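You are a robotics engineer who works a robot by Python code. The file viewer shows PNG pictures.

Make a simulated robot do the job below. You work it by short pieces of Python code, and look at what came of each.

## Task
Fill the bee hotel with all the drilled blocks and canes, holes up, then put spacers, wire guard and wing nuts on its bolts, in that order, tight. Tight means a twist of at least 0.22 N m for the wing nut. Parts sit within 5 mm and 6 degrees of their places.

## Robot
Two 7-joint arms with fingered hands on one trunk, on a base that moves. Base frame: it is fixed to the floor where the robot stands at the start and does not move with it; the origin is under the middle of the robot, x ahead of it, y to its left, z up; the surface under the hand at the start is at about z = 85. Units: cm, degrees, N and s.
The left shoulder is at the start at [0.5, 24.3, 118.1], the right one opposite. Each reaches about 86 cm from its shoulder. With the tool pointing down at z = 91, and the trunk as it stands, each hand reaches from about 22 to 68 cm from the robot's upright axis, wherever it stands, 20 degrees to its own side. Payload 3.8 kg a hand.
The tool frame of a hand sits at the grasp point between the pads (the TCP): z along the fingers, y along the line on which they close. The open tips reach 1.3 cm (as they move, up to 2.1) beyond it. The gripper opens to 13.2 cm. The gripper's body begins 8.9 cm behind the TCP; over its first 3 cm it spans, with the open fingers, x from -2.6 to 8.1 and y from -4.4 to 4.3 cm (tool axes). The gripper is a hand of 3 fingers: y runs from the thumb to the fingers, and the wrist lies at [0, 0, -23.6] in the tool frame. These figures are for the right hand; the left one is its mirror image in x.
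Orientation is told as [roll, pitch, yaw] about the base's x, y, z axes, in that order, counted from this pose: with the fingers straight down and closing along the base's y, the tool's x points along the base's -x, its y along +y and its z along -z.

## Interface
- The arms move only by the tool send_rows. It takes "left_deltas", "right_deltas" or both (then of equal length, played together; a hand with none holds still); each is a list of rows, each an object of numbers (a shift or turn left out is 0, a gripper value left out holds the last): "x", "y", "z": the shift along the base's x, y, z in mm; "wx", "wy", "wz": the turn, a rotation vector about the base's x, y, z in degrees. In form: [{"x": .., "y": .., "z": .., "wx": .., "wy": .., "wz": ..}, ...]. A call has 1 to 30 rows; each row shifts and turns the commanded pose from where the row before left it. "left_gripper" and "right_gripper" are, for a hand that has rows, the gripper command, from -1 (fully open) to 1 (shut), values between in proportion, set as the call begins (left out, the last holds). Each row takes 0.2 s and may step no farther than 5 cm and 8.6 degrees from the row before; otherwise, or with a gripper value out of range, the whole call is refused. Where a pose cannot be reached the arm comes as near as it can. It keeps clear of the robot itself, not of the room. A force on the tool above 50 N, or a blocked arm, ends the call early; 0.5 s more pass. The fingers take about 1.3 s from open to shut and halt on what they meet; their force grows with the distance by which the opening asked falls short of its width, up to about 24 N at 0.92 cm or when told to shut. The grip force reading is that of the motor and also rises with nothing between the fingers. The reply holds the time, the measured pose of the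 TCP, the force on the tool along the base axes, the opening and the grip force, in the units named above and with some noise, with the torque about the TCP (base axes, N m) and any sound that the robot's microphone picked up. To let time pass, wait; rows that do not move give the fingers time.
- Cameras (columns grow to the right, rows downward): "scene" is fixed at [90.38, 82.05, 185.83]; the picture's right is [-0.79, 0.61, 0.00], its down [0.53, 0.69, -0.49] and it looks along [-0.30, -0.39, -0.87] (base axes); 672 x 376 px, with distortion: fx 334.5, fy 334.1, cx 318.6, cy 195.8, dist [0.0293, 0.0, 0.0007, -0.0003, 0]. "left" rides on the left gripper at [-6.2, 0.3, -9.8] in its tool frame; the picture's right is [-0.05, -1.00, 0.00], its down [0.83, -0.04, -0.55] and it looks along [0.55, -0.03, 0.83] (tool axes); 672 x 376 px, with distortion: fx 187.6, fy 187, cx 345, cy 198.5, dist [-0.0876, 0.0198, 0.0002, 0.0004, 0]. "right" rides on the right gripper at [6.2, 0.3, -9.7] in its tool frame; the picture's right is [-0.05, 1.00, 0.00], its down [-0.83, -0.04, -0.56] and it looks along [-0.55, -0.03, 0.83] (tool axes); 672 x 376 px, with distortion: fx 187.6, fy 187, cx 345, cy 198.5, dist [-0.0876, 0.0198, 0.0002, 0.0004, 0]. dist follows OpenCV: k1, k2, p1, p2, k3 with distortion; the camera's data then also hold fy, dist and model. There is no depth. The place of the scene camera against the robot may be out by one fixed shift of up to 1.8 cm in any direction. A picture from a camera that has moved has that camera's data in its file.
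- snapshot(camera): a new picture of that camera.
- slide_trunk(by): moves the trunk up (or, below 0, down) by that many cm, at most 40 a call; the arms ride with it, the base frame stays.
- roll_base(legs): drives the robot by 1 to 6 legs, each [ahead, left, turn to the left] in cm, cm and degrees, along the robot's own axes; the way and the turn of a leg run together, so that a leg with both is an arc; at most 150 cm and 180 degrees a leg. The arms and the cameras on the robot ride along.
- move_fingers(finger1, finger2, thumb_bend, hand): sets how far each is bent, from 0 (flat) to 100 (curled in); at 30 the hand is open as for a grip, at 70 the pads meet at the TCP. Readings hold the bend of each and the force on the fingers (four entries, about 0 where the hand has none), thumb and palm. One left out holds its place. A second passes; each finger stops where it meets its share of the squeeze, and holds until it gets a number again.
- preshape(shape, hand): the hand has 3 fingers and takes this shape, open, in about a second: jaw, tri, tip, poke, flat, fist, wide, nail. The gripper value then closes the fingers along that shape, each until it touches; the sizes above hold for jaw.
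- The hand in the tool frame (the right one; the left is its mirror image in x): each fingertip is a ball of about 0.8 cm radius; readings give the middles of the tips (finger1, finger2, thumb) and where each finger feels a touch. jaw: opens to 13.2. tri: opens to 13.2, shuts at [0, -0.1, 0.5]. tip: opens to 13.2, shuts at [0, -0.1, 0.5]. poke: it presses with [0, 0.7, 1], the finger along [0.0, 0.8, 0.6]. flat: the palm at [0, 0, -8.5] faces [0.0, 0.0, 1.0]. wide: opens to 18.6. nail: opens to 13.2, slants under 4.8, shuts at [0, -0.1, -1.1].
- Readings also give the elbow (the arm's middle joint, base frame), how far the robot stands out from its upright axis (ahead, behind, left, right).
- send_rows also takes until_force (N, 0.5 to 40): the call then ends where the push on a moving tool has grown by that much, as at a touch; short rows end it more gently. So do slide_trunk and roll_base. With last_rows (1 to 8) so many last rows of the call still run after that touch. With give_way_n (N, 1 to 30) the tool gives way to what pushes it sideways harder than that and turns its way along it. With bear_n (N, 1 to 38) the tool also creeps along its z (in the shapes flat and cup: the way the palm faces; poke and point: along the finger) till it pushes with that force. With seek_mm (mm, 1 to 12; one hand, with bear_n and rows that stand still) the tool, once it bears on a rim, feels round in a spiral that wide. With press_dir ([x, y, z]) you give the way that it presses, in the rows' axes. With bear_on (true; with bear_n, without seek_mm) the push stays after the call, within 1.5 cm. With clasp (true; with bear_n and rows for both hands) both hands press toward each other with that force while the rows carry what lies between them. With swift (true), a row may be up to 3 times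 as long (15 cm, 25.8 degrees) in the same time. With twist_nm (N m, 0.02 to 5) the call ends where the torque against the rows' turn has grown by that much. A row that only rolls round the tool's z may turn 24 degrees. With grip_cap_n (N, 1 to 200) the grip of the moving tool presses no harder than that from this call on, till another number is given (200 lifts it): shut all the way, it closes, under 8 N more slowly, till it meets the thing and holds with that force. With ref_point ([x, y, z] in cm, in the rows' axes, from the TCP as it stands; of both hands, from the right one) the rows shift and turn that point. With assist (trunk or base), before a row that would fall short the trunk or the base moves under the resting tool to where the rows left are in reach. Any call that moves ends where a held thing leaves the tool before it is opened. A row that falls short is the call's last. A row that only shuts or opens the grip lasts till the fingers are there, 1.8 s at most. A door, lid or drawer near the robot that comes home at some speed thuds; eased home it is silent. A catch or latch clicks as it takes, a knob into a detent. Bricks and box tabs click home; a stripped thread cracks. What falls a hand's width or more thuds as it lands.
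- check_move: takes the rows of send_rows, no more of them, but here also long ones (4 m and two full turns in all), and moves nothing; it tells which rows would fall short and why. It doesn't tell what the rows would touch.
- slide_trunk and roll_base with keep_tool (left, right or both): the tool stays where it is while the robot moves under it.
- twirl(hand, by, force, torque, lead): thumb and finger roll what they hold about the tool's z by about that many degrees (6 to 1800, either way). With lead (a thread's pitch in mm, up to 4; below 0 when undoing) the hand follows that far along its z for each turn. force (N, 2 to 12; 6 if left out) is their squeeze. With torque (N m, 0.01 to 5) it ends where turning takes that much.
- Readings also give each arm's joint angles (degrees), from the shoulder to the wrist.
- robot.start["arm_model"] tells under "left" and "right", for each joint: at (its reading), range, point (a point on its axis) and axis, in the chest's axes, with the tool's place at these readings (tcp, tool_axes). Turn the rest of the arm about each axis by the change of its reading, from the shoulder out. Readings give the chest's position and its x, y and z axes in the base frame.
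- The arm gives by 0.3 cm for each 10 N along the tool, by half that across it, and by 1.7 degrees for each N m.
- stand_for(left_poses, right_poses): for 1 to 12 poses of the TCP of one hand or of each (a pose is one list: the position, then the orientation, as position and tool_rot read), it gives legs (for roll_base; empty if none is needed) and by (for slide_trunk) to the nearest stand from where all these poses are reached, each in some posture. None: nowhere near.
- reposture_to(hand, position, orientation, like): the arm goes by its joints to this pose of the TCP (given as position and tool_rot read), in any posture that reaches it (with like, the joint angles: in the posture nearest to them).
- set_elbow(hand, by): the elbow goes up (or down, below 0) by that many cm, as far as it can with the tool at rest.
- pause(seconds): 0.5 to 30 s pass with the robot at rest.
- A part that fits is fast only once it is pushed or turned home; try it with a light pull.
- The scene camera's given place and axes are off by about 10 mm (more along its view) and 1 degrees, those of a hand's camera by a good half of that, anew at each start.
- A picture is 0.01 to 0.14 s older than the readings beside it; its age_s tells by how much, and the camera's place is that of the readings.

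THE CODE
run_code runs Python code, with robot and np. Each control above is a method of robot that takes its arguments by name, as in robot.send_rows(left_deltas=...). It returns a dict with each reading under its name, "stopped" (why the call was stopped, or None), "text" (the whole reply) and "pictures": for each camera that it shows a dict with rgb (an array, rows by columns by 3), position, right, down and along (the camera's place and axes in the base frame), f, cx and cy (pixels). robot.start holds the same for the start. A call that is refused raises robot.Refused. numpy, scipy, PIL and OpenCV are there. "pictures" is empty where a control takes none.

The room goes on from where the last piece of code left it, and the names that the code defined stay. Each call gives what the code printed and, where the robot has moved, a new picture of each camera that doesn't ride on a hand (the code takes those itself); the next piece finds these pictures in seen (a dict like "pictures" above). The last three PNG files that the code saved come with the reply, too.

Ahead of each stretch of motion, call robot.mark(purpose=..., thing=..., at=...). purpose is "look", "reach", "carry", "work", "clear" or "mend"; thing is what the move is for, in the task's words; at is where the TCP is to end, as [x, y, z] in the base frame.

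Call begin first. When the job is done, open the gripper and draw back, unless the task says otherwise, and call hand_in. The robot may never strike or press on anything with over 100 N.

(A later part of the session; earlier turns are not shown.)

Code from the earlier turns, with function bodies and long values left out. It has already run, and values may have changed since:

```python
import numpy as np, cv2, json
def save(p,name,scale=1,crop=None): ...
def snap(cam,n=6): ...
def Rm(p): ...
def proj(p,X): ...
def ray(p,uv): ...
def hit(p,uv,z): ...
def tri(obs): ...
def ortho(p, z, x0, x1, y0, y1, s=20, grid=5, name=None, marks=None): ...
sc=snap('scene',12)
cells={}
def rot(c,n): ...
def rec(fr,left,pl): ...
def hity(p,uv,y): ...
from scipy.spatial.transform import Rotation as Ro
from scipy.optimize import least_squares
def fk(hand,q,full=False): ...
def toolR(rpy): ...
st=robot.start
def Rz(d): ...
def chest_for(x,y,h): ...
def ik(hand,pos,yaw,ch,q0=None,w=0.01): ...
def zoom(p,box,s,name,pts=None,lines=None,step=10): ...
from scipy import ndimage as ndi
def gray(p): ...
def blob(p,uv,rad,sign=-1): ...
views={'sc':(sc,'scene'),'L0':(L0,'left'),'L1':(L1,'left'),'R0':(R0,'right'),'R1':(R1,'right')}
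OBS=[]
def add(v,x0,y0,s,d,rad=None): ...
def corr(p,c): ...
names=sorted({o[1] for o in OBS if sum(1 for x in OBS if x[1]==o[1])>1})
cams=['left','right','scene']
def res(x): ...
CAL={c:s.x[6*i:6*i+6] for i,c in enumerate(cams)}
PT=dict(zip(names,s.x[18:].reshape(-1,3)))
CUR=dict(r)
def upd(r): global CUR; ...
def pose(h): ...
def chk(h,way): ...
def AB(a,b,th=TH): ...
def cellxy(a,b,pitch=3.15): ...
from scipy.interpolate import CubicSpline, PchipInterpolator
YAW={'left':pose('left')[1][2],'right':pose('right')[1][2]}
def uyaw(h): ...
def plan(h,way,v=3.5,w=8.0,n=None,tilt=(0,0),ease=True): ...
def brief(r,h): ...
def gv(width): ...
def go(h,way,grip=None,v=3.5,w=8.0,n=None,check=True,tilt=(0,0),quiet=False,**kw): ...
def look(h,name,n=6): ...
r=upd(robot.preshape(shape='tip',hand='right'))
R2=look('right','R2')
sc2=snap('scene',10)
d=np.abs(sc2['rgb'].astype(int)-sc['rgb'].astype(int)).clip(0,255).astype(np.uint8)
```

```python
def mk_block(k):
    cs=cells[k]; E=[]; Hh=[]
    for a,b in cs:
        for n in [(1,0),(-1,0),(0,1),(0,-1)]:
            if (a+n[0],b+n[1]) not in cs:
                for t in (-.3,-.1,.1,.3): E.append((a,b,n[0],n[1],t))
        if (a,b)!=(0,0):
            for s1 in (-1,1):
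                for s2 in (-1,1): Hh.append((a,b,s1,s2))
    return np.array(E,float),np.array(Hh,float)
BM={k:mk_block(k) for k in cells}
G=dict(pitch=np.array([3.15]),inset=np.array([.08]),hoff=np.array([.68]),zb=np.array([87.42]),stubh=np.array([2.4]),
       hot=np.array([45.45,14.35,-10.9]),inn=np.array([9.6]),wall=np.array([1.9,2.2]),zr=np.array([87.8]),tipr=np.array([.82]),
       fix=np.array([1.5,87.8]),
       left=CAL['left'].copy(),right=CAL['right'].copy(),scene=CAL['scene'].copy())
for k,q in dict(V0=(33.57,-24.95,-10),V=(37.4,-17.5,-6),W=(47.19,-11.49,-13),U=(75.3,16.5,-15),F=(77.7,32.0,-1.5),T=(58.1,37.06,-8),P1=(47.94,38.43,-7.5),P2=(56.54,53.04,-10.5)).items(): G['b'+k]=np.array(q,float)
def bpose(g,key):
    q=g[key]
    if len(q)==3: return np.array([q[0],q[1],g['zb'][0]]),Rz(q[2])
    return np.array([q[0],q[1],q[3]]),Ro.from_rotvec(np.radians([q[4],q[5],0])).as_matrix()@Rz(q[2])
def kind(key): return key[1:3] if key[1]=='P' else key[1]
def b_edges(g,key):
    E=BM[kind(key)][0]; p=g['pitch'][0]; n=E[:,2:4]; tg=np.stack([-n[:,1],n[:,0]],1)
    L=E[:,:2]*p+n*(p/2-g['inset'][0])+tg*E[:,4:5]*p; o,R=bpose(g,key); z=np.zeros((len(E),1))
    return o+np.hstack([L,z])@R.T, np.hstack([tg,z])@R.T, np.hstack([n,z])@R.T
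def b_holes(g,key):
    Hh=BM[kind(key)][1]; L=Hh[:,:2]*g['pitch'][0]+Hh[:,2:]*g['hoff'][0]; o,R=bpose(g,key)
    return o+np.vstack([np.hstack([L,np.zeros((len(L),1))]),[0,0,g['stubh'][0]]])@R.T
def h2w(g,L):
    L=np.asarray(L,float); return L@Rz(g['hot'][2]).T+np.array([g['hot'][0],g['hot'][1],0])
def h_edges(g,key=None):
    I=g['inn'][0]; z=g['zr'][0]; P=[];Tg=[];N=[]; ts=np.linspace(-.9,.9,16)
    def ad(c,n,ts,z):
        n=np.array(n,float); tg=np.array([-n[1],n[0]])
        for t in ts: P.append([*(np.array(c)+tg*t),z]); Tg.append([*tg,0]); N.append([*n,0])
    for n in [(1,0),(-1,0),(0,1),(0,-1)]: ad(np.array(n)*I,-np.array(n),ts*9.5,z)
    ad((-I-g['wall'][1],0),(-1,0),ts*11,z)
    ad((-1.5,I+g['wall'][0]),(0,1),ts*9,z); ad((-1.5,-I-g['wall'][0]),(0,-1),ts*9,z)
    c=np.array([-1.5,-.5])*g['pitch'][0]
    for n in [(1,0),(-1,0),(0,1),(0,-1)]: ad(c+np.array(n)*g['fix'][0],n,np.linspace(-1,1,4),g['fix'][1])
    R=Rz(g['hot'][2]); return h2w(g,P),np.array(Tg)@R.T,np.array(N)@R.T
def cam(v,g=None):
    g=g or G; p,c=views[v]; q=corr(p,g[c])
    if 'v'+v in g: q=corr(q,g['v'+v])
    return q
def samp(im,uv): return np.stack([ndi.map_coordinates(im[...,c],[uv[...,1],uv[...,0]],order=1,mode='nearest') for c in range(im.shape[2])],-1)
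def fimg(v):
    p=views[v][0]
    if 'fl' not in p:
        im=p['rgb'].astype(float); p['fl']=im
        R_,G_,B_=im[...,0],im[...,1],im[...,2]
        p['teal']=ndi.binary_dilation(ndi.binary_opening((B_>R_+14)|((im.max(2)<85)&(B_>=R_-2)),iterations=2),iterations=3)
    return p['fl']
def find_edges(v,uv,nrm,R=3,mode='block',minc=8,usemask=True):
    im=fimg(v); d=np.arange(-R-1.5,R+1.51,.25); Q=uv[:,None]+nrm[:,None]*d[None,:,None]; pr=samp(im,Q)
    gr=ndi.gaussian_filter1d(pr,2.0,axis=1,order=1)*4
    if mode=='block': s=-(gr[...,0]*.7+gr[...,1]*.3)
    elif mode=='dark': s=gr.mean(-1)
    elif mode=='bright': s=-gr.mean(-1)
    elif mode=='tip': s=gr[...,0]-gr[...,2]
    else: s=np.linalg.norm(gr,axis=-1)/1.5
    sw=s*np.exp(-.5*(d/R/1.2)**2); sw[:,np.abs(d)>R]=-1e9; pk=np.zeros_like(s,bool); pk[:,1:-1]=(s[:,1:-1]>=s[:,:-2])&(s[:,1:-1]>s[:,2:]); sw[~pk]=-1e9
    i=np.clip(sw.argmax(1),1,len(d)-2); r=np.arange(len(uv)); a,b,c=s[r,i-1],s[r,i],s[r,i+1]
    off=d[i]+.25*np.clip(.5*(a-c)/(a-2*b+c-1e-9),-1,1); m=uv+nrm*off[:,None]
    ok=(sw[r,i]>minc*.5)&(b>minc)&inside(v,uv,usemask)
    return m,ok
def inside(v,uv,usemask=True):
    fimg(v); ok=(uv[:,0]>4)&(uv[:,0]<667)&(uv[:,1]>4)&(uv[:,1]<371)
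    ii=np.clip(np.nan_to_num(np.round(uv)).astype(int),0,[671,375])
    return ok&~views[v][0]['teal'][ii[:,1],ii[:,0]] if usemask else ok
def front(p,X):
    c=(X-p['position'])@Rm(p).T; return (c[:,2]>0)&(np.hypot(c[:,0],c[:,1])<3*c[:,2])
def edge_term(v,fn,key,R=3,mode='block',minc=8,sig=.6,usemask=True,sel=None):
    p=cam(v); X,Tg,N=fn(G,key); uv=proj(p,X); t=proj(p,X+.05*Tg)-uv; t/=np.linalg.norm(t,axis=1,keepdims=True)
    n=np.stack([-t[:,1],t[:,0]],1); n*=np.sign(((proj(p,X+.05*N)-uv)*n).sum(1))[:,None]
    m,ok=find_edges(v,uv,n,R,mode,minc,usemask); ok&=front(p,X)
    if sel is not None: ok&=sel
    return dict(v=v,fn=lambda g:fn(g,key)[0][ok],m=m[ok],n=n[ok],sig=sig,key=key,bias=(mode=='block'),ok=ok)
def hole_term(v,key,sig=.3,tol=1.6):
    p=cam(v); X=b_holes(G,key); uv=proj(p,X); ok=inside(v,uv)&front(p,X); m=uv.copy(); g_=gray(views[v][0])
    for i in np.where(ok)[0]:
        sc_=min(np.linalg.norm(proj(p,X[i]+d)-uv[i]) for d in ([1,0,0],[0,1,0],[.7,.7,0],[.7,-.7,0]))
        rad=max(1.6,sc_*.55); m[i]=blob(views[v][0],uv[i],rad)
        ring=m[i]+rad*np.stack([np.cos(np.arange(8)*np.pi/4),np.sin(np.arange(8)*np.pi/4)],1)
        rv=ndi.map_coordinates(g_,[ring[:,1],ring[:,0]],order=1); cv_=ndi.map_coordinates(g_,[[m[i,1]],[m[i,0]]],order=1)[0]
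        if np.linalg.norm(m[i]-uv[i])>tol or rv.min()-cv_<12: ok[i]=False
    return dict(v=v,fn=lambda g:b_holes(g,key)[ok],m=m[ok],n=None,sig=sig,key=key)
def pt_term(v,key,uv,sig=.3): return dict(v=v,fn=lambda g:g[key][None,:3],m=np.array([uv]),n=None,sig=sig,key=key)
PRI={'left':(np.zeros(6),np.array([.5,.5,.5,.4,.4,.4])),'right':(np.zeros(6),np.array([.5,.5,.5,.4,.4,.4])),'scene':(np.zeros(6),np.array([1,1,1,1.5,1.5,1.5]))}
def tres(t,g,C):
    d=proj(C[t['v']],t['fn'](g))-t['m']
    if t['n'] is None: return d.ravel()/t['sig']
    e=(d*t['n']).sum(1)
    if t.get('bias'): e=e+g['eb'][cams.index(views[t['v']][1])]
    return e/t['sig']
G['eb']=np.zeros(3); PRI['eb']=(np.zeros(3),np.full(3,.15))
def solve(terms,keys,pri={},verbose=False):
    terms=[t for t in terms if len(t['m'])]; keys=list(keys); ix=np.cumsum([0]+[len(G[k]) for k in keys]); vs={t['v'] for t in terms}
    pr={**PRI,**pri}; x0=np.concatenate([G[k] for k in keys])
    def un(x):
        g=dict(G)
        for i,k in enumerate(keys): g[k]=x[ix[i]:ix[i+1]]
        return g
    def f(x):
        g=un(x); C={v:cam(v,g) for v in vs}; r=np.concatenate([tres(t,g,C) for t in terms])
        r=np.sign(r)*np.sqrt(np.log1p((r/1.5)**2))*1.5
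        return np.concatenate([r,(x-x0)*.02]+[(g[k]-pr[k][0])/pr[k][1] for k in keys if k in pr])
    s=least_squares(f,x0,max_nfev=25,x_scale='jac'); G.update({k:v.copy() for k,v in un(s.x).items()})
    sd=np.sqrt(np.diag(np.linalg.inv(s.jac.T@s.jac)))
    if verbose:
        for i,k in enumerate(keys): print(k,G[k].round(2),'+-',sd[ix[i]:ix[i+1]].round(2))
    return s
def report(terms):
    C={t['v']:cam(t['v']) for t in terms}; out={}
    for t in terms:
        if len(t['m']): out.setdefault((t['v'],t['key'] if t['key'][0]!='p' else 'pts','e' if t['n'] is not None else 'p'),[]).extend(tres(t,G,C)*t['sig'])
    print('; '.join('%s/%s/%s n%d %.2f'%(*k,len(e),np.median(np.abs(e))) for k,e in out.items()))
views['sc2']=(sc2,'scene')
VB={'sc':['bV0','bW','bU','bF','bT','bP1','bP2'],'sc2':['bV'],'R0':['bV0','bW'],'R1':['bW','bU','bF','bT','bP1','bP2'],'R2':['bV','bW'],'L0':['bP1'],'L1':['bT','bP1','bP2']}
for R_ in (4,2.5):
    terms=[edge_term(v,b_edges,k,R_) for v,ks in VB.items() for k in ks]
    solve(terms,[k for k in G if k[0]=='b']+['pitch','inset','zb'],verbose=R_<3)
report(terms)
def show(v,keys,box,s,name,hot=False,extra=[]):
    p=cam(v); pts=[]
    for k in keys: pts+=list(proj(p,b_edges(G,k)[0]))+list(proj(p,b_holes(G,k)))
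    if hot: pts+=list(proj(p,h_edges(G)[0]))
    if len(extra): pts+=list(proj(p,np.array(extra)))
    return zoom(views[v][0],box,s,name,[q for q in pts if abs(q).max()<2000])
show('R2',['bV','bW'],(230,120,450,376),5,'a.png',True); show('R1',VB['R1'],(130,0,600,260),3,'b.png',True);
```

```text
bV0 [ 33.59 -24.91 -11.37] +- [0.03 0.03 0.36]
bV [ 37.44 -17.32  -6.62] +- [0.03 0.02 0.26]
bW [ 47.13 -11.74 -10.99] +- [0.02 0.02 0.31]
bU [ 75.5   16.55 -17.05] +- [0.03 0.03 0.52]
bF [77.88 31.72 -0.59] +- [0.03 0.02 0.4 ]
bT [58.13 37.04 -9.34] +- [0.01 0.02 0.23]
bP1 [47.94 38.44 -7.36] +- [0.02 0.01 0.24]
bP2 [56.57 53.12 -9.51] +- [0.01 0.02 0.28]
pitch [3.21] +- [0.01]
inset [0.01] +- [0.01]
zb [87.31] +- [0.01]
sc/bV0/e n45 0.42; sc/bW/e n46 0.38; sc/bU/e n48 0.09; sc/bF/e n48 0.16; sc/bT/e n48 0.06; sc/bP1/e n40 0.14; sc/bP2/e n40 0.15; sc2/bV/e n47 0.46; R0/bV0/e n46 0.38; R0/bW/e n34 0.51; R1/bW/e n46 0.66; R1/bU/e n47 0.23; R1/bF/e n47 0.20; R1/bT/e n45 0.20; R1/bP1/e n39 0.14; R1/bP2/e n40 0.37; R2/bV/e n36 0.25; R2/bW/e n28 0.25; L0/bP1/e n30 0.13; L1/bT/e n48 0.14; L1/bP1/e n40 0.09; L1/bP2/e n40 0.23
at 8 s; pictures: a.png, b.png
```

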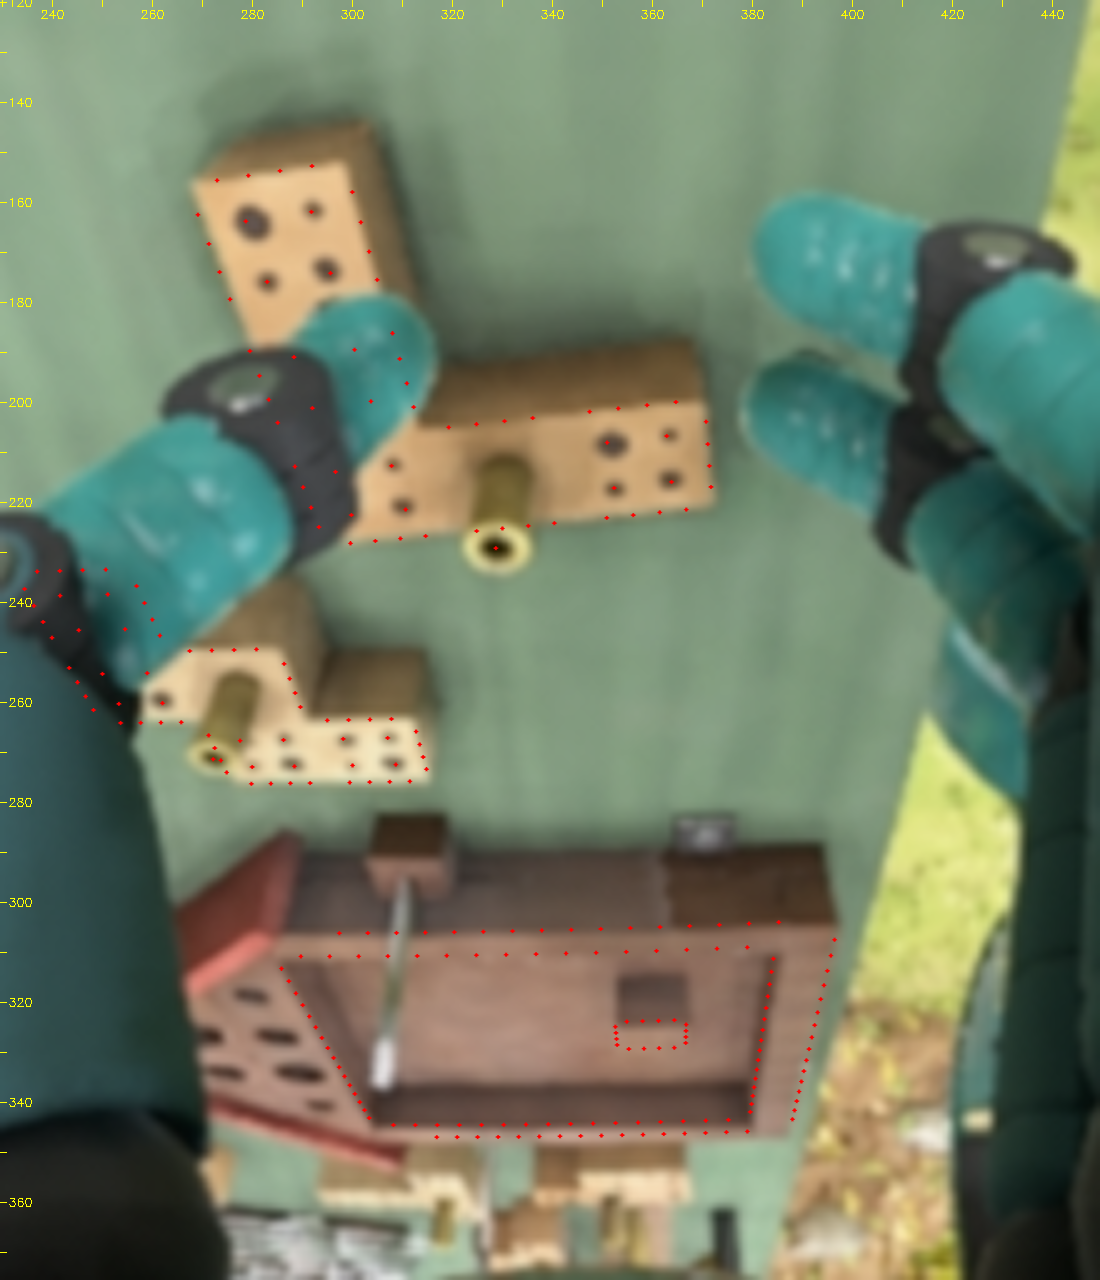

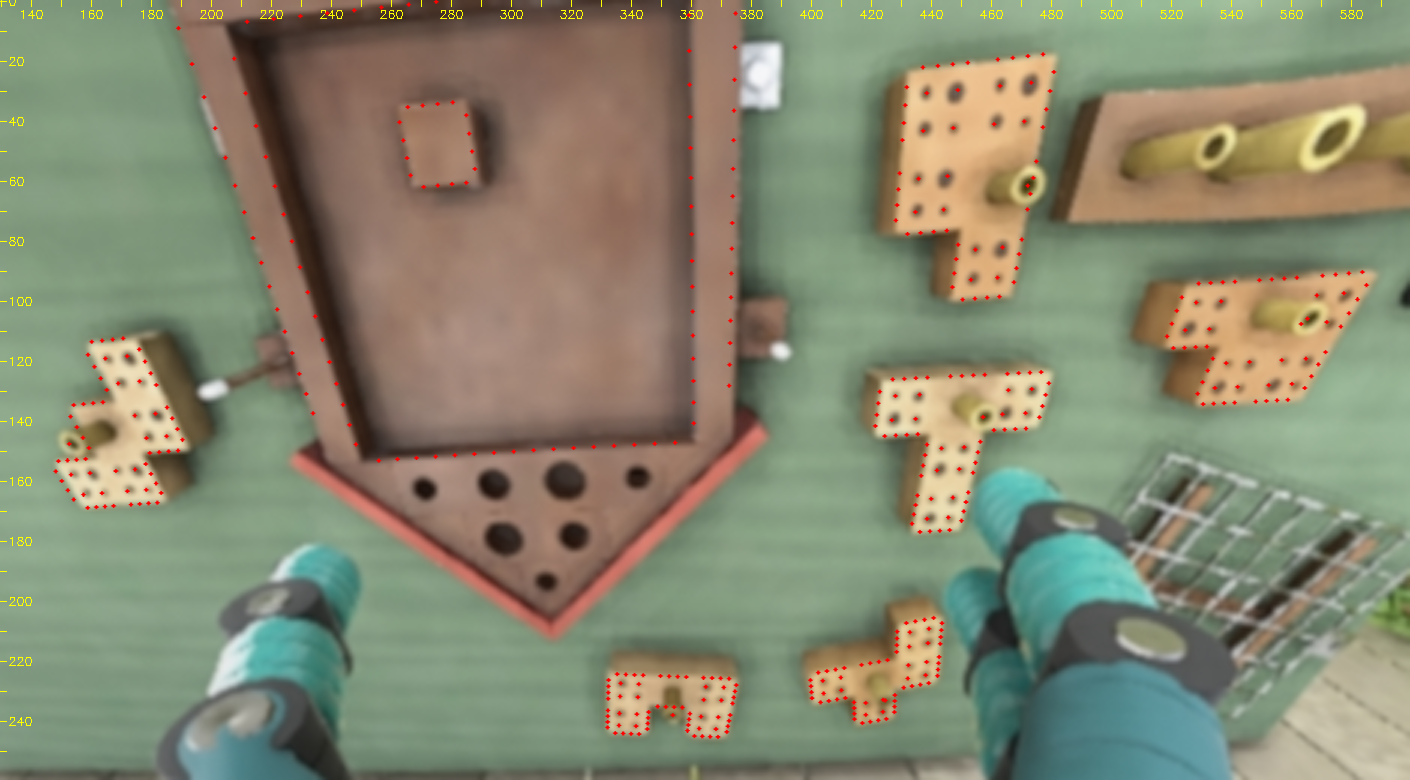

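```python
r1=robot.start
for v,h,P_,O_ in [('L0','left',st['left_position'],st['left_tool_rot']),('R0','right',st['right_position'],st['right_tool_rot']),('L1','left',[56.43, 61.82, 115.15],[0.0, 0.1, -10.3]),('R1','right',[51.93, 20.43, 109.04],[0.0, 0.0, -10.7])]:
    p=views[v][0]; p['tcp']=np.array(P_); p['rot']=np.array(O_); p['tips']=np.array(st[h+'_fingertips'])
MOUNT={}
for h in ['left','right']:
    a=[];b=[]
    for v,(p,c) in views.items():
        if c==h:
            T=toolR(p['rot']); a.append(T.T@(p['position']-p['tcp'])); b.append(Rm(p)@T); print(v,a[-1].round(2),Ro.from_matrix(b[-1]).as_euler('xyz',degrees=True).round(2))
    MOUNT[h]=(np.mean(a,0),Ro.from_matrix(b).mean().as_matrix())
def toolpose(v):
    p,h=views[v]; T=Rm(p).T@MOUNT[h][1]; return p['position']-T@MOUNT[h][0],T
def tip_fn(v):
    P_,T=toolpose(v); tips=P_+views[v][0]['tips']@T.T; p0=cam(v)
    def fn(g,key=None):
        X=[];Tg=[];N=[]
        for i,c in enumerate(tips):
            d=c-p0['position']; d/=np.linalg.norm(d)
            f=T@np.array([0,-.5 if i<2 else .5,.85]) if abs(views[v][0]['tips'][i][1])<4 else T@np.array([0,0,1.]) 
            e1=f-d*(f@d); e1/=np.linalg.norm(e1); e2=np.cross(d,e1)
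            for a in np.radians(np.linspace(-70,70,11)):
                n=e1*np.cos(a)+e2*np.sin(a); X.append(c+n*g['tipr'][0]); N.append(n); Tg.append(np.cross(d,n))
        return np.array(X),np.array(Tg),np.array(N)
    return fn
def tip_term(v,R=3): return edge_term(v,tip_fn(v),'tip',R,'tip',minc=5,sig=.8,usemask=False)
for n in names:
    if n[0] in 'gc' or n in('spA','spB','nA','nB','bL','bR'): G['p'+n]=PT[n].copy()
PTERMS=[pt_term(v,'p'+k,uv,s_ if k[0]!='g' else .45) for v,k,uv,s_ in OBS if 'p'+k in G]
HV=['sc','R0','R1','R2','L0','L1']; TV=['R0','R2','L0']
for v in views:
    if views[v][1]!='scene': G['v'+v]=np.zeros(6); PRI['v'+v]=(np.zeros(6),np.array([.06,.06,.06,.04,.04,.04]))
def full(n=2,verbose=True,R=2.5):
    for it in range(n):
        terms=[edge_term(v,b_edges,k,R) for v,ks in VB.items() for k in ks]+[hole_term(v,k,.5) for v,ks in VB.items() for k in ks]
        terms+=[edge_term(v,h_edges,'hot',R,'any',6,.7) for v in HV]+[tip_term(v,R+1.5) for v in TV]+PTERMS
        used={t['key'] for t in terms}|{'v'+t['v'] for t in terms}
        keys=[k for k in G if k in used or k in ('pitch','inset','hoff','zb','stubh','inn','wall','zr','tipr','fix','left','right','scene','eb')]
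        solve(terms,keys,verbose=verbose and it==n-1)
    report(terms); return terms
import time; t0=time.time(); terms=full(); print(time.time()-t0)
show('R2',['bV','bW'],(230,120,450,376),5,'a.png',True,tip_fn('R2')(G)[0]); show('L1',VB['L1'],(130,0,672,260),3,'b.png',True,tip_fn('L1')(G)[0]); show('R0',VB['R0'],(100,60,500,280),3,'c.png',True,tip_fn('R0')(G)[0]);
```

```text
L0 [-6.36  0.32 -9.95] [ -1.95 -33.55  93.49]
L1 [-6.49  0.15 -9.69] [ -1.92 -33.49  93.38]
R0 [ 6.38  0.34 -9.8 ] [ -2.08  33.71 -93.58]
R1 [ 6.27  0.34 -9.85] [ -1.78  33.69 -93.37]
R2 [ 6.14  0.28 -9.7 ] [ -2.01  33.68 -93.68]
pitch [3.2] +- [0.]
inset [0.05] +- [0.01]
hoff [0.64] +- [0.]
zb [87.9] +- [0.05]
stubh [2.42] +- [0.03]
hot [ 45.1   14.11 -10.67] +- [0.03 0.02 0.09]
inn [9.63] +- [0.01]
wall [2.03 2.14] +- [0.02 0.02]
zr [88.46] +- [0.05]
tipr [0.72] +- [0.01]
fix [ 1.54 88.46] +- [0.01 0.06]
left [ 0.14 -0.57  0.13  0.32  0.78  0.02] +- [0.1  0.07 0.06 0.05 0.05 0.06]
right [ 0.31  0.36  0.33 -0.16  0.1  -0.11] +- [0.06 0.05 0.05 0.03 0.03 0.05]
scene [-0.05  0.72  0.6   0.15 -0.64 -1.23] +- [0.07 0.12 0.06 0.26 0.14 0.15]
bV0 [ 33.61 -25.4  -10.78] +- [0.04 0.05 0.21]
bV [ 37.45 -17.69  -5.93] +- [0.02 0.02 0.2 ]
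bW [ 47.04 -12.06 -10.69] +- [0.03 0.03 0.19]
bU [ 75.04  16.46 -16.74] +- [0.05 0.04 0.38]
bF [ 7.726e+01  3.155e+01 -7.000e-02] +- [0.05 0.04 0.32]
bT [57.62 36.76 -8.85] +- [0.04 0.03 0.18]
bP1 [47.46 38.06 -7.03] +- [0.04 0.03 0.17]
bP2 [55.94 52.67 -9.25] +- [0.05 0.04 0.19]
eb [0.16 0.16 0.12] +- [0.08 0.08 0.05]
pbL [51.43 26.13 93.75] +- [0.09 0.09 0.15]
pbR [46.6   0.66 93.79] +- [0.09 0.14 0.19]
pc0 [47.63 45.09 91.12] +- [0.04 0.04 0.06]
pc1 [48.46 49.52 91.14] +- [0.05 0.05 0.06]
pc2 [49.31 53.93 91.16] +- [0.05 0.06 0.06]
pc3 [50.22 58.28 91.12] +- [0.06 0.06 0.07]
pc4 [50.97 62.74 91.02] +- [0.16 0.06 0.41]
pc5 [51.8  67.18 90.97] +- [0.12 0.07 0.31]
pc6 [52.67 71.56 91.14] +- [0.1  0.08 0.25]
pg0 [57.62 18.15 88.46] +- [0.06 0.06 0.09]
pg1 [56.85 14.   88.45] +- [0.06 0.07 0.1 ]
pg2 [56.07  9.87 88.44] +- [0.06 0.07 0.1 ]
pg3 [55.32  5.72 88.45] +- [0.09 0.08 0.15]
pg4 [60.42 13.44 88.47] +- [0.06 0.07 0.09]
pg5 [59.56  9.11 88.53] +- [0.1  0.08 0.15]
pg6 [63.15 10.69 88.53] +- [0.11 0.08 0.15]
pnA [45.77 67.15 86.56] +- [0.07 0.07 0.13]
pnB [60.74 69.27 86.09] +- [0.08 0.07 0.26]
pspA [42.93 54.52 90.24] +- [0.05 0.05 0.11]
pspB [57.45 63.49 90.21] +- [0.06 0.06 0.06]
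vL0 [-0.05  0.01 -0.06  0.02 -0.06 -0.01] +- [0.05 0.05 0.05 0.03 0.03 0.04]
vL1 [ 0.05 -0.01  0.06 -0.02  0.07  0.01] +- [0.05 0.05 0.05 0.03 0.03 0.04]
vR0 [ 0.09 -0.01 -0.04  0.02  0.04  0.01] +- [0.05 0.04 0.04 0.03 0.03 0.03]
vR1 [-0.04  0.1  -0.03 -0.   -0.    0.01] +- [0.05 0.04 0.04 0.03 0.03 0.03]
vR2 [-0.05 -0.09  0.07 -0.02 -0.04 -0.02] +- [0.05 0.05 0.05 0.03 0.03 0.03]
sc/bV0/e n45 0.07; sc/bW/e n46 0.14; sc/bU/e n48 0.09; sc/bF/e n48 0.08; sc/bT/e n48 0.08; sc/bP1/e n40 0.08; sc/bP2/e n40 0.09; sc2/bV/e n46 0.08; R0/bV0/e n46 0.20; R0/bW/e n34 0.07; R1/bW/e n46 0.13; R1/bU/e n47 0.18; R1/bF/e n47 0.15; R1/bT/e n45 0.15; R1/bP1/e n39 0.10; R1/bP2/e n40 0.11; R2/bV/e n35 0.23; R2/bW/e n28 0.21; L0/bP1/e n29 0.16; L1/bT/e n48 0.12; L1/bP1/e n40 0.09; L1/bP2/e n40 0.11; sc/bV0/p n16 0.08; sc/bW/p n14 0.22; sc/bU/p n24 0.12; sc/bF/p n30 0.18; sc/bT/p n30 0.13; sc/bP1/p n30 0.15; sc/bP2/p n32 0.14; sc2/bV/p n16 0.17; R0/bV0/p n34 0.26; R0/bW/p n22 0.22; R1/bW/p n34 0.26; R1/bU/p n22 0.12; R1/bF/p n24 0.25; R1/bT/p n34 0.27; R1/bP1/p n34 0.43; R1/bP2/p n32 0.21; R2/bV/p n22 0.39; R2/bW/p n18 0.17; L0/bP1/p n28 0.31; L1/bT/p n34 0.27; L1/bP1/p n34 0.21; L1/bP2/p n34 0.30; sc/hot/e n128 0.16; R0/hot/e n123 0.15; R1/hot/e n95 0.17; R2/hot/e n107 0.21; L0/hot/e n104 0.20; L1/hot/e n127 0.23; R0/tip/e n32 0.63; R2/tip/e n33 0.23; L0/tip/e n29 0.61; R1/pts/p n26 0.08; L1/pts/p n32 0.06; R0/pts/p n22 0.12; L0/pts/p n8 0.05; sc/pts/p n40 0.05
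179.9984531402588
at 8 s; pictures: a.png, b.png, c.png
```

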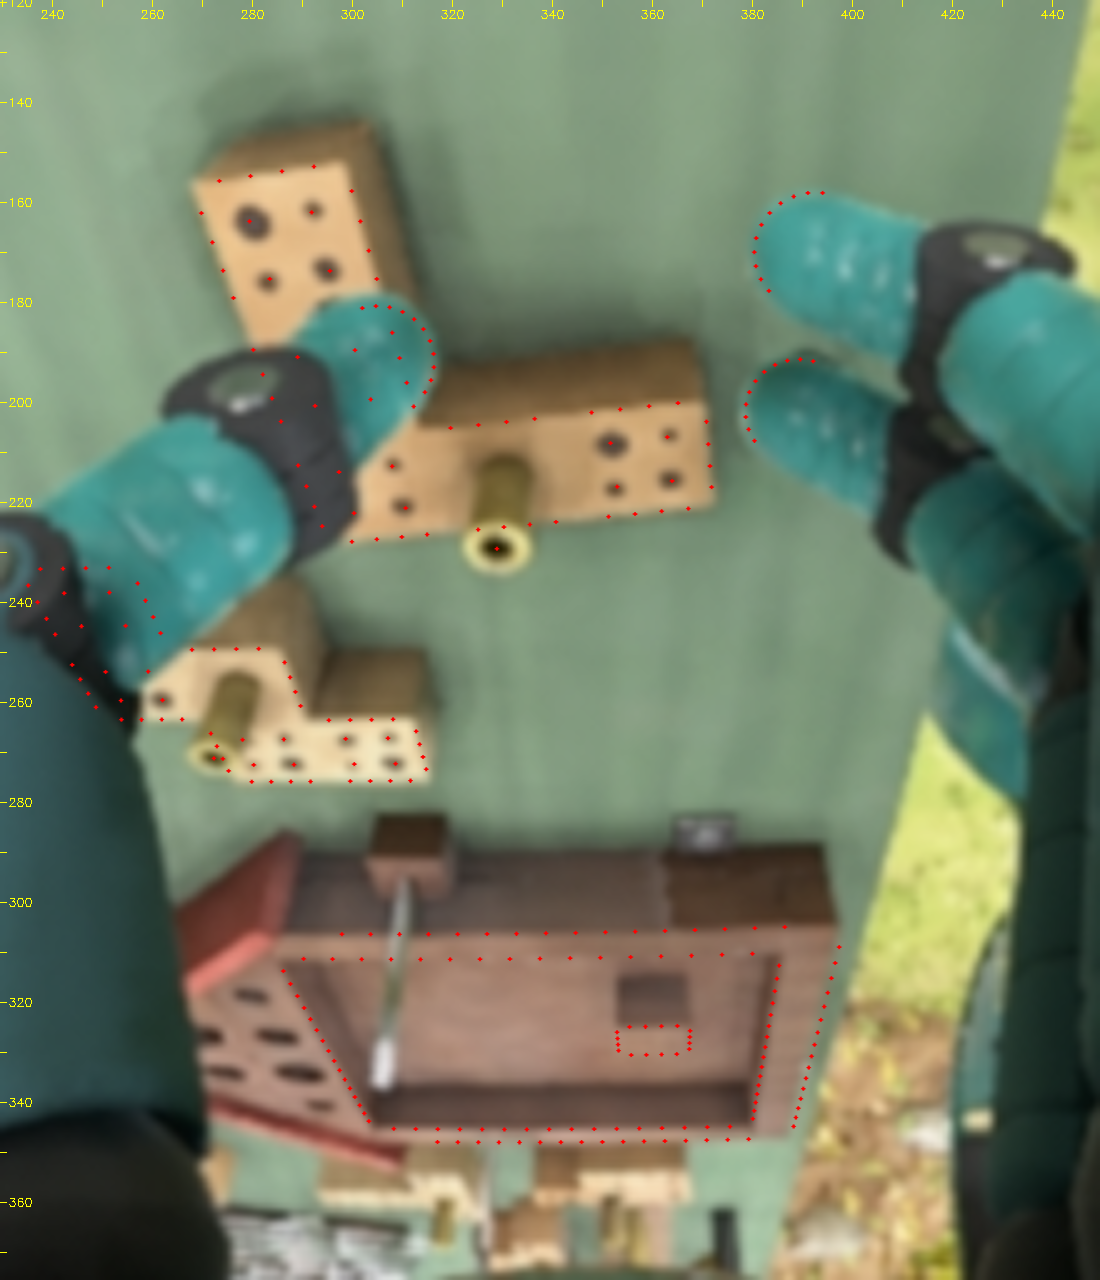

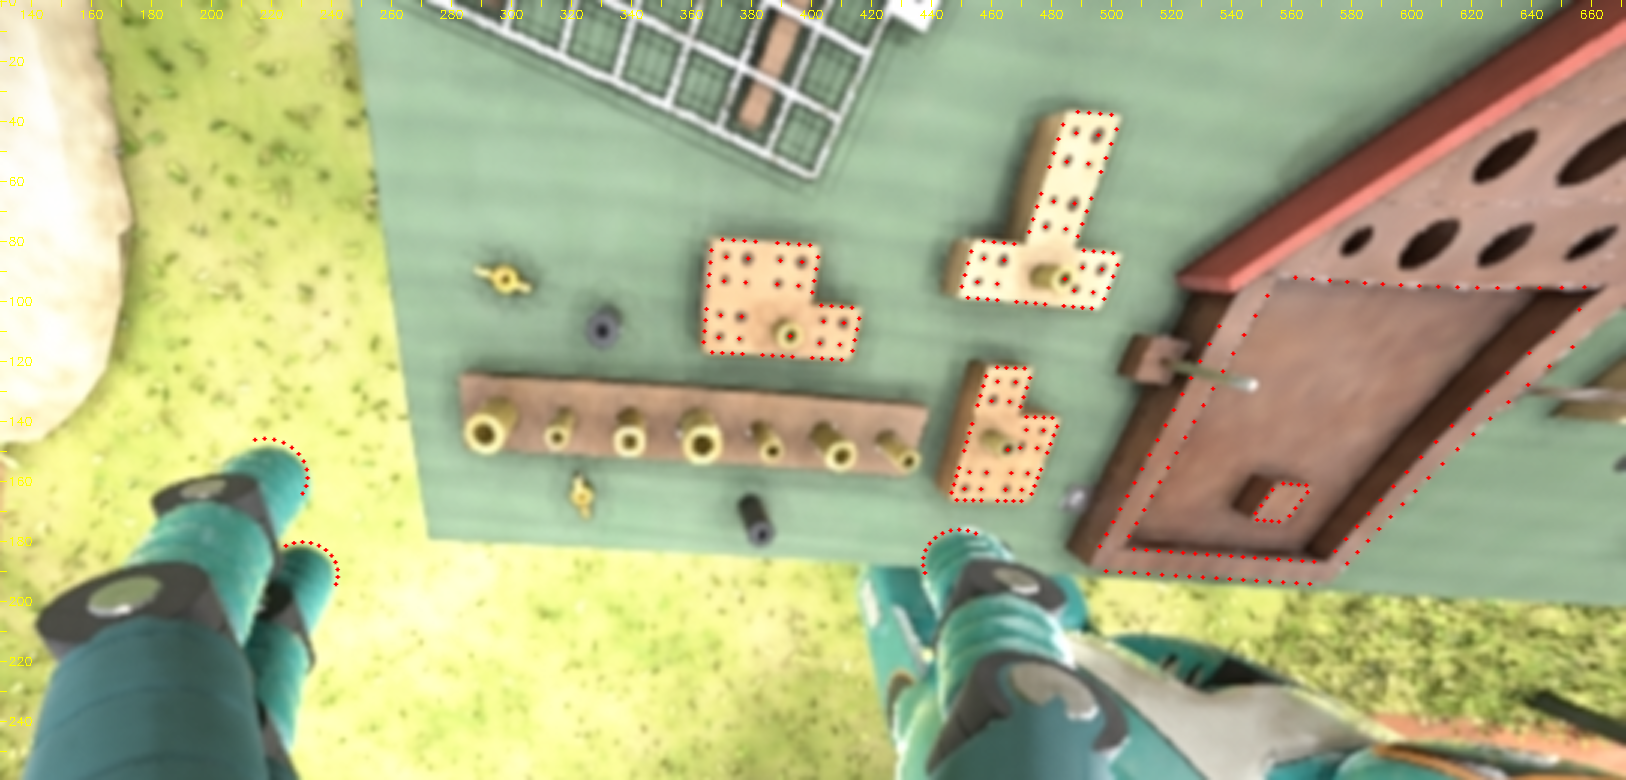

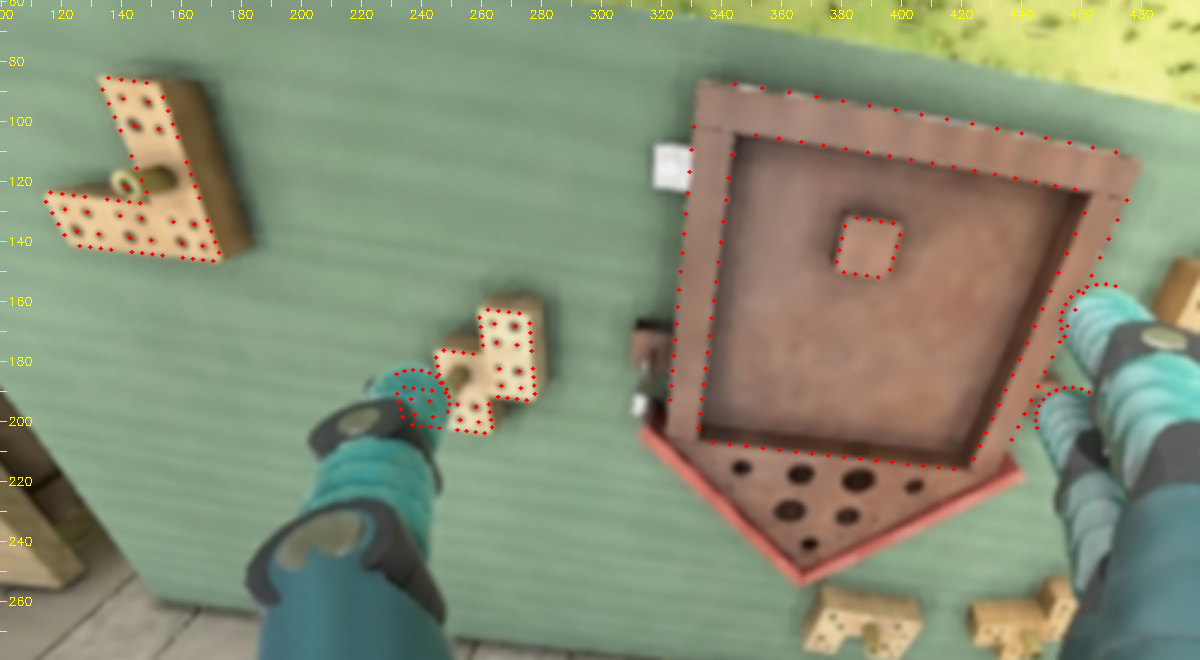

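```python
class Rec(dict):
    def __init__(s,d): super().__init__(d); s.used=set()
    def __getitem__(s,k): s.used.add(k); return dict.__getitem__(s,k)
def solve(terms,keys,pri={},verbose=False,iters=6):
    terms=[t for t in terms if len(t['m'])]; keys=list(keys); ix=np.cumsum([0]+[len(G[k]) for k in keys]); n=ix[-1]; pr={**PRI,**pri}
    kd={k:i for i,k in enumerate(keys)}; vs={t['v'] for t in terms}
    for t in terms:
        g=Rec(G); t['fn'](g); t['dep']=[k for k in g.used if k in kd]
    def rs(t,p,X,g):
        d=proj(p,X)-t['m']
        if t['n'] is None: return d.ravel()/t['sig']
        e=(d*t['n']).sum(1)
        if t.get('bias'): e=e+g['eb'][cams.index(views[t['v']][1])]
        return e/t['sig']
    E=1e-3
    def pert(k,j):
        g=dict(G); g[k]=G[k].copy(); g[k][j]+=E; return g
    for it in range(iters):
        A=np.eye(n)*1e-3; b=np.zeros(n); C={v:cam(v) for v in vs}
        CP={v:{(k,j):cam(v,pert(k,j)) for k in (views[v][1],'v'+v) if k in kd for j in range(6)} for v in vs}
        for t in terms:
            X=t['fn'](G); p=C[t['v']]; r=rs(t,p,X,G); cols=[];J=[]
            for k in t['dep']+(['eb'] if t.get('bias') and 'eb' in kd else []):
                for j in range(len(G[k])):
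                    g=pert(k,j); cols.append(ix[kd[k]]+j); J.append((rs(t,p,t['fn'](g),g)-r)/E)
            for (k,j),q in CP[t['v']].items(): cols.append(ix[kd[k]]+j); J.append((rs(t,q,X,G)-r)/E)
            if not cols: continue
            J=np.array(J).T; w=1/(1+(r/(1.5 if it>0 else 4))**2); cols=np.array(cols)
            np.add.at(A,(cols[:,None],cols[None,:]),J.T@(J*w[:,None])); np.add.at(b,cols,J.T@(w*r))
        for k in keys:
            if k in pr:
                s_=slice(ix[kd[k]],ix[kd[k]+1]); A[s_,s_]+=np.diag(1/pr[k][1]**2); b[s_]+=(G[k]-pr[k][0])/pr[k][1]**2
        dx=-np.linalg.solve(A,b)
        for k in keys: G[k]=G[k]+dx[ix[kd[k]]:ix[kd[k]+1]]
        if abs(dx).max()<.004: break
    sd=np.sqrt(np.diag(np.linalg.inv(A)))
    if verbose:
        for i,k in enumerate(keys):
            if verbose is True or k in verbose: print(k,G[k].round(2),'+-',sd[ix[i]:ix[i+1]].round(2))
np.set_printoptions(suppress=True,linewidth=200)
VPRI=(np.zeros(6),np.array([.1,.1,.1,.08,.08,.08]))
for k in list(PRI):
    if k[0]=='v': PRI[k]=VPRI
def tip_term(v,R=3): return edge_term(v,tip_fn(v),'tip',R,'tip',minc=5,sig=3.5,usemask=False)
t0=time.time(); terms=full(1); print(time.time()-t0)
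```

```text
pitch [3.2] +- [0.01]
inset [0.05] +- [0.01]
hoff [0.64] +- [0.]
zb [87.81] +- [0.12]
stubh [2.42] +- [0.03]
hot [ 45.11  14.17 -10.75] +- [0.05 0.05 0.1 ]
inn [9.62] +- [0.01]
wall [2.03 2.14] +- [0.02 0.02]
zr [88.38] +- [0.12]
tipr [0.73] +- [0.05]
fix [ 1.54 88.38] +- [0.01 0.12]
left [ 0.03 -0.51  0.13  0.31  0.78  0.09] +- [0.12 0.1  0.1  0.09 0.1  0.13]
right [ 0.27  0.39  0.27 -0.1   0.07 -0.03] +- [0.08 0.08 0.09 0.06 0.08 0.12]
scene [-0.06  0.72  0.56  0.14 -0.55 -1.1 ] +- [0.07 0.13 0.08 0.28 0.16 0.21]
bV0 [ 33.57 -25.34 -10.84] +- [0.06 0.07 0.22]
bV [ 37.41 -17.66  -5.97] +- [0.05 0.05 0.2 ]
bW [ 47.02 -12.01 -10.75] +- [0.05 0.05 0.2 ]
bU [ 75.02  16.48 -16.78] +- [0.07 0.07 0.38]
bF [77.25 31.56 -0.12] +- [0.08 0.07 0.32]
bT [57.63 36.78 -8.92] +- [0.06 0.06 0.18]
bP1 [47.49 38.09 -7.08] +- [0.06 0.06 0.18]
bP2 [55.97 52.69 -9.29] +- [0.08 0.07 0.19]
eb [0.15 0.15 0.11] +- [0.08 0.08 0.05]
pbL [51.44 26.17 93.66] +- [0.1  0.1  0.19]
pbR [46.59  0.73 93.72] +- [0.1  0.14 0.22]
pc0 [47.66 45.12 91.04] +- [0.07 0.07 0.12]
pc1 [48.5  49.55 91.05] +- [0.08 0.07 0.12]
pc2 [49.34 53.96 91.06] +- [0.08 0.08 0.13]
pc3 [50.28 58.3  91.03] +- [0.09 0.09 0.13]
pc4 [51.   62.77 90.95] +- [0.17 0.09 0.42]
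pc5 [51.84 67.2  90.9 ] +- [0.14 0.1  0.33]
pc6 [52.71 71.58 91.07] +- [0.13 0.11 0.27]
pg0 [57.62 18.18 88.39] +- [0.07 0.07 0.14]
pg1 [56.85 14.04 88.38] +- [0.07 0.08 0.15]
pg2 [56.07  9.91 88.37] +- [0.07 0.08 0.15]
pg3 [55.31  5.77 88.37] +- [0.09 0.09 0.19]
pg4 [60.42 13.46 88.4 ] +- [0.07 0.08 0.14]
pg5 [59.55  9.15 88.44] +- [0.11 0.09 0.19]
pg6 [63.14 10.73 88.44] +- [0.12 0.09 0.19]
pnA [45.82 67.19 86.52] +- [0.1  0.1  0.17]
pnB [60.78 69.29 86.04] +- [0.11 0.11 0.28]
pspA [42.96 54.56 90.17] +- [0.08 0.08 0.16]
pspB [57.49 63.51 90.1 ] +- [0.09 0.09 0.13]
vL0 [-0.04  0.03 -0.04  0.04 -0.05 -0.03] +- [0.09 0.08 0.08 0.06 0.07 0.07]
vL1 [ 0.04 -0.05  0.05 -0.02  0.08  0.03] +- [0.09 0.08 0.08 0.06 0.07 0.07]
vR0 [ 0.06  0.02 -0.05  0.05  0.06  0.01] +- [0.08 0.07 0.07 0.05 0.06 0.05]
vR1 [-0.04  0.11 -0.01 -0.01 -0.02  0.02] +- [0.08 0.07 0.07 0.06 0.06 0.05]
vR2 [-0.01 -0.12  0.07 -0.04 -0.04 -0.04] +- [0.08 0.08 0.08 0.06 0.06 0.06]
sc/bV0/e n45 0.07; sc/bW/e n46 0.13; sc/bU/e n48 0.09; sc/bF/e n48 0.07; sc/bT/e n48 0.07; sc/bP1/e n40 0.08; sc/bP2/e n40 0.09; sc2/bV/e n46 0.10; R0/bV0/e n46 0.20; R0/bW/e n34 0.06; R1/bW/e n46 0.13; R1/bU/e n47 0.18; R1/bF/e n47 0.15; R1/bT/e n45 0.14; R1/bP1/e n39 0.13; R1/bP2/e n40 0.10; R2/bV/e n35 0.20; R2/bW/e n28 0.19; L0/bP1/e n29 0.13; L1/bT/e n48 0.12; L1/bP1/e n40 0.09; L1/bP2/e n40 0.13; sc/bV0/p n16 0.08; sc/bW/p n14 0.20; sc/bU/p n24 0.12; sc/bF/p n30 0.18; sc/bT/p n30 0.14; sc/bP1/p n30 0.15; sc/bP2/p n32 0.14; sc2/bV/p n16 0.17; R0/bV0/p n34 0.26; R0/bW/p n22 0.23; R1/bW/p n34 0.25; R1/bU/p n22 0.11; R1/bF/p n24 0.25; R1/bT/p n34 0.28; R1/bP1/p n34 0.41; R1/bP2/p n32 0.19; R2/bV/p n22 0.39; R2/bW/p n18 0.16; L0/bP1/p n28 0.32; L1/bT/p n34 0.25; L1/bP1/p n34 0.21; L1/bP2/p n34 0.29; sc/hot/e n128 0.16; R0/hot/e n123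 0.15; R1/hot/e n95 0.15; R2/hot/e n107 0.23; L0/hot/e n104 0.19; L1/hot/e n127 0.22; R0/tip/e n33 1.06; R2/tip/e n33 0.67; L0/tip/e n31 0.43; R1/pts/p n26 0.09; L1/pts/p n32 0.05; R0/pts/p n22 0.12; L0/pts/p n8 0.04; sc/pts/p n40 0.06
4.729780197143555
at 8 s; pictures: none, as the robot has not moved
```

```python
def grasp_xy(s,yaw,dy=0.25): return np.array(s[:2])-(Rz(yaw)@[0,dy,0])[:2]
def addview(h,name,n=6):
    p=look(h,name,n); G['v'+name]=np.zeros(6); PRI['v'+name]=VPRI; return p
t=grasp_xy(G['bV'],83.8)
robot.mark(purpose='reach',thing='V-shaped drilled block',at=[t[0],t[1],89.7])
go('right',[[t[0]-.2,t[1]-.4,93.2,83.5],[t[0],t[1],89.7,83.8]],v=2.0)
addview('right','R3'); show('R3',['bV','bW'],(200,60,480,376),4,'a.png',True);
```

```text
right t 9.5 stop: None pos [37.8, -17.59, 89.74] rot [0.0, 0.0, 83.8] F [0.4, 0.7, -0.4] M [0.0, 0.01, 0.0] w 3.86 gf 0.1 q [50.2, 93.7, -56.0, 134.0, 84.4, -74.3, -129.0]
   >> right joints allow a turn about the tool's z of: [300.0, -40.0]
at 9 s; pictures: scene, a.png
```

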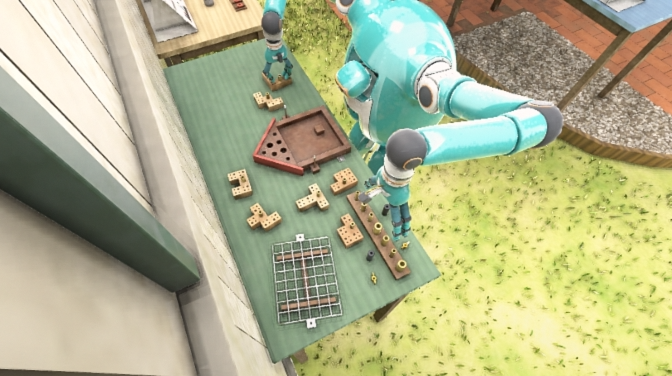

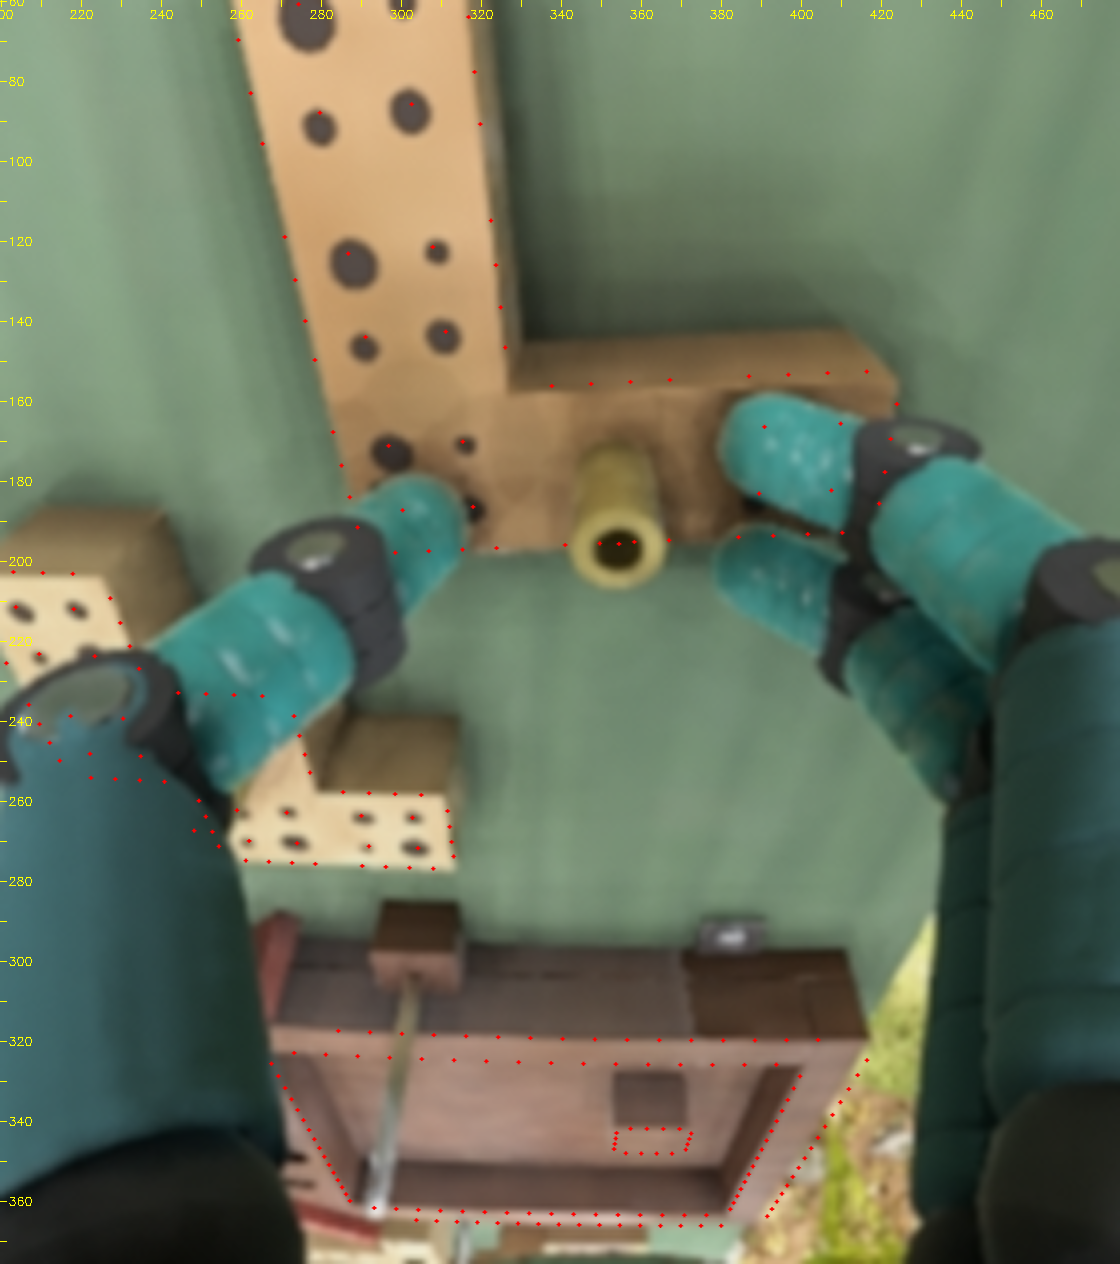

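```python
def grip(h,g,n=1,**kw):
    r=upd(robot.send_rows(**{h+'_deltas':[{}]*n,h+'_gripper':g},**kw)); brief(r,h); print('   tips',r[h+'_fingertips'],'ff',r[h+'_finger forces']); return r
grip('right',1)
addview('right','R4'); show('R4',['bV','bW'],(200,20,480,300),4,'a.png',True);
```

```text
right t 11.6 stop: None pos [37.74, -17.6, 89.62] rot [-0.1, 0.0, 83.8] F [-0.5, -0.8, 0.6] M [0.01, 0.01, 0.01] w 0.21 gf 23.0 q [50.1, 93.6, -56.1, 134.0, 84.2, -74.2, -128.9]
   >> right joints allow a turn about the tool's z of: [300.0, -40.0]
   tips [[1.23, -0.18, -0.01], [-1.24, -0.31, -0.02], [-0.02, -0.2, -0.07]] ff [17.8, 17.7, 0.1, 0.0, 12.9, 0.1]
at 12 s; pictures: scene, a.png
```

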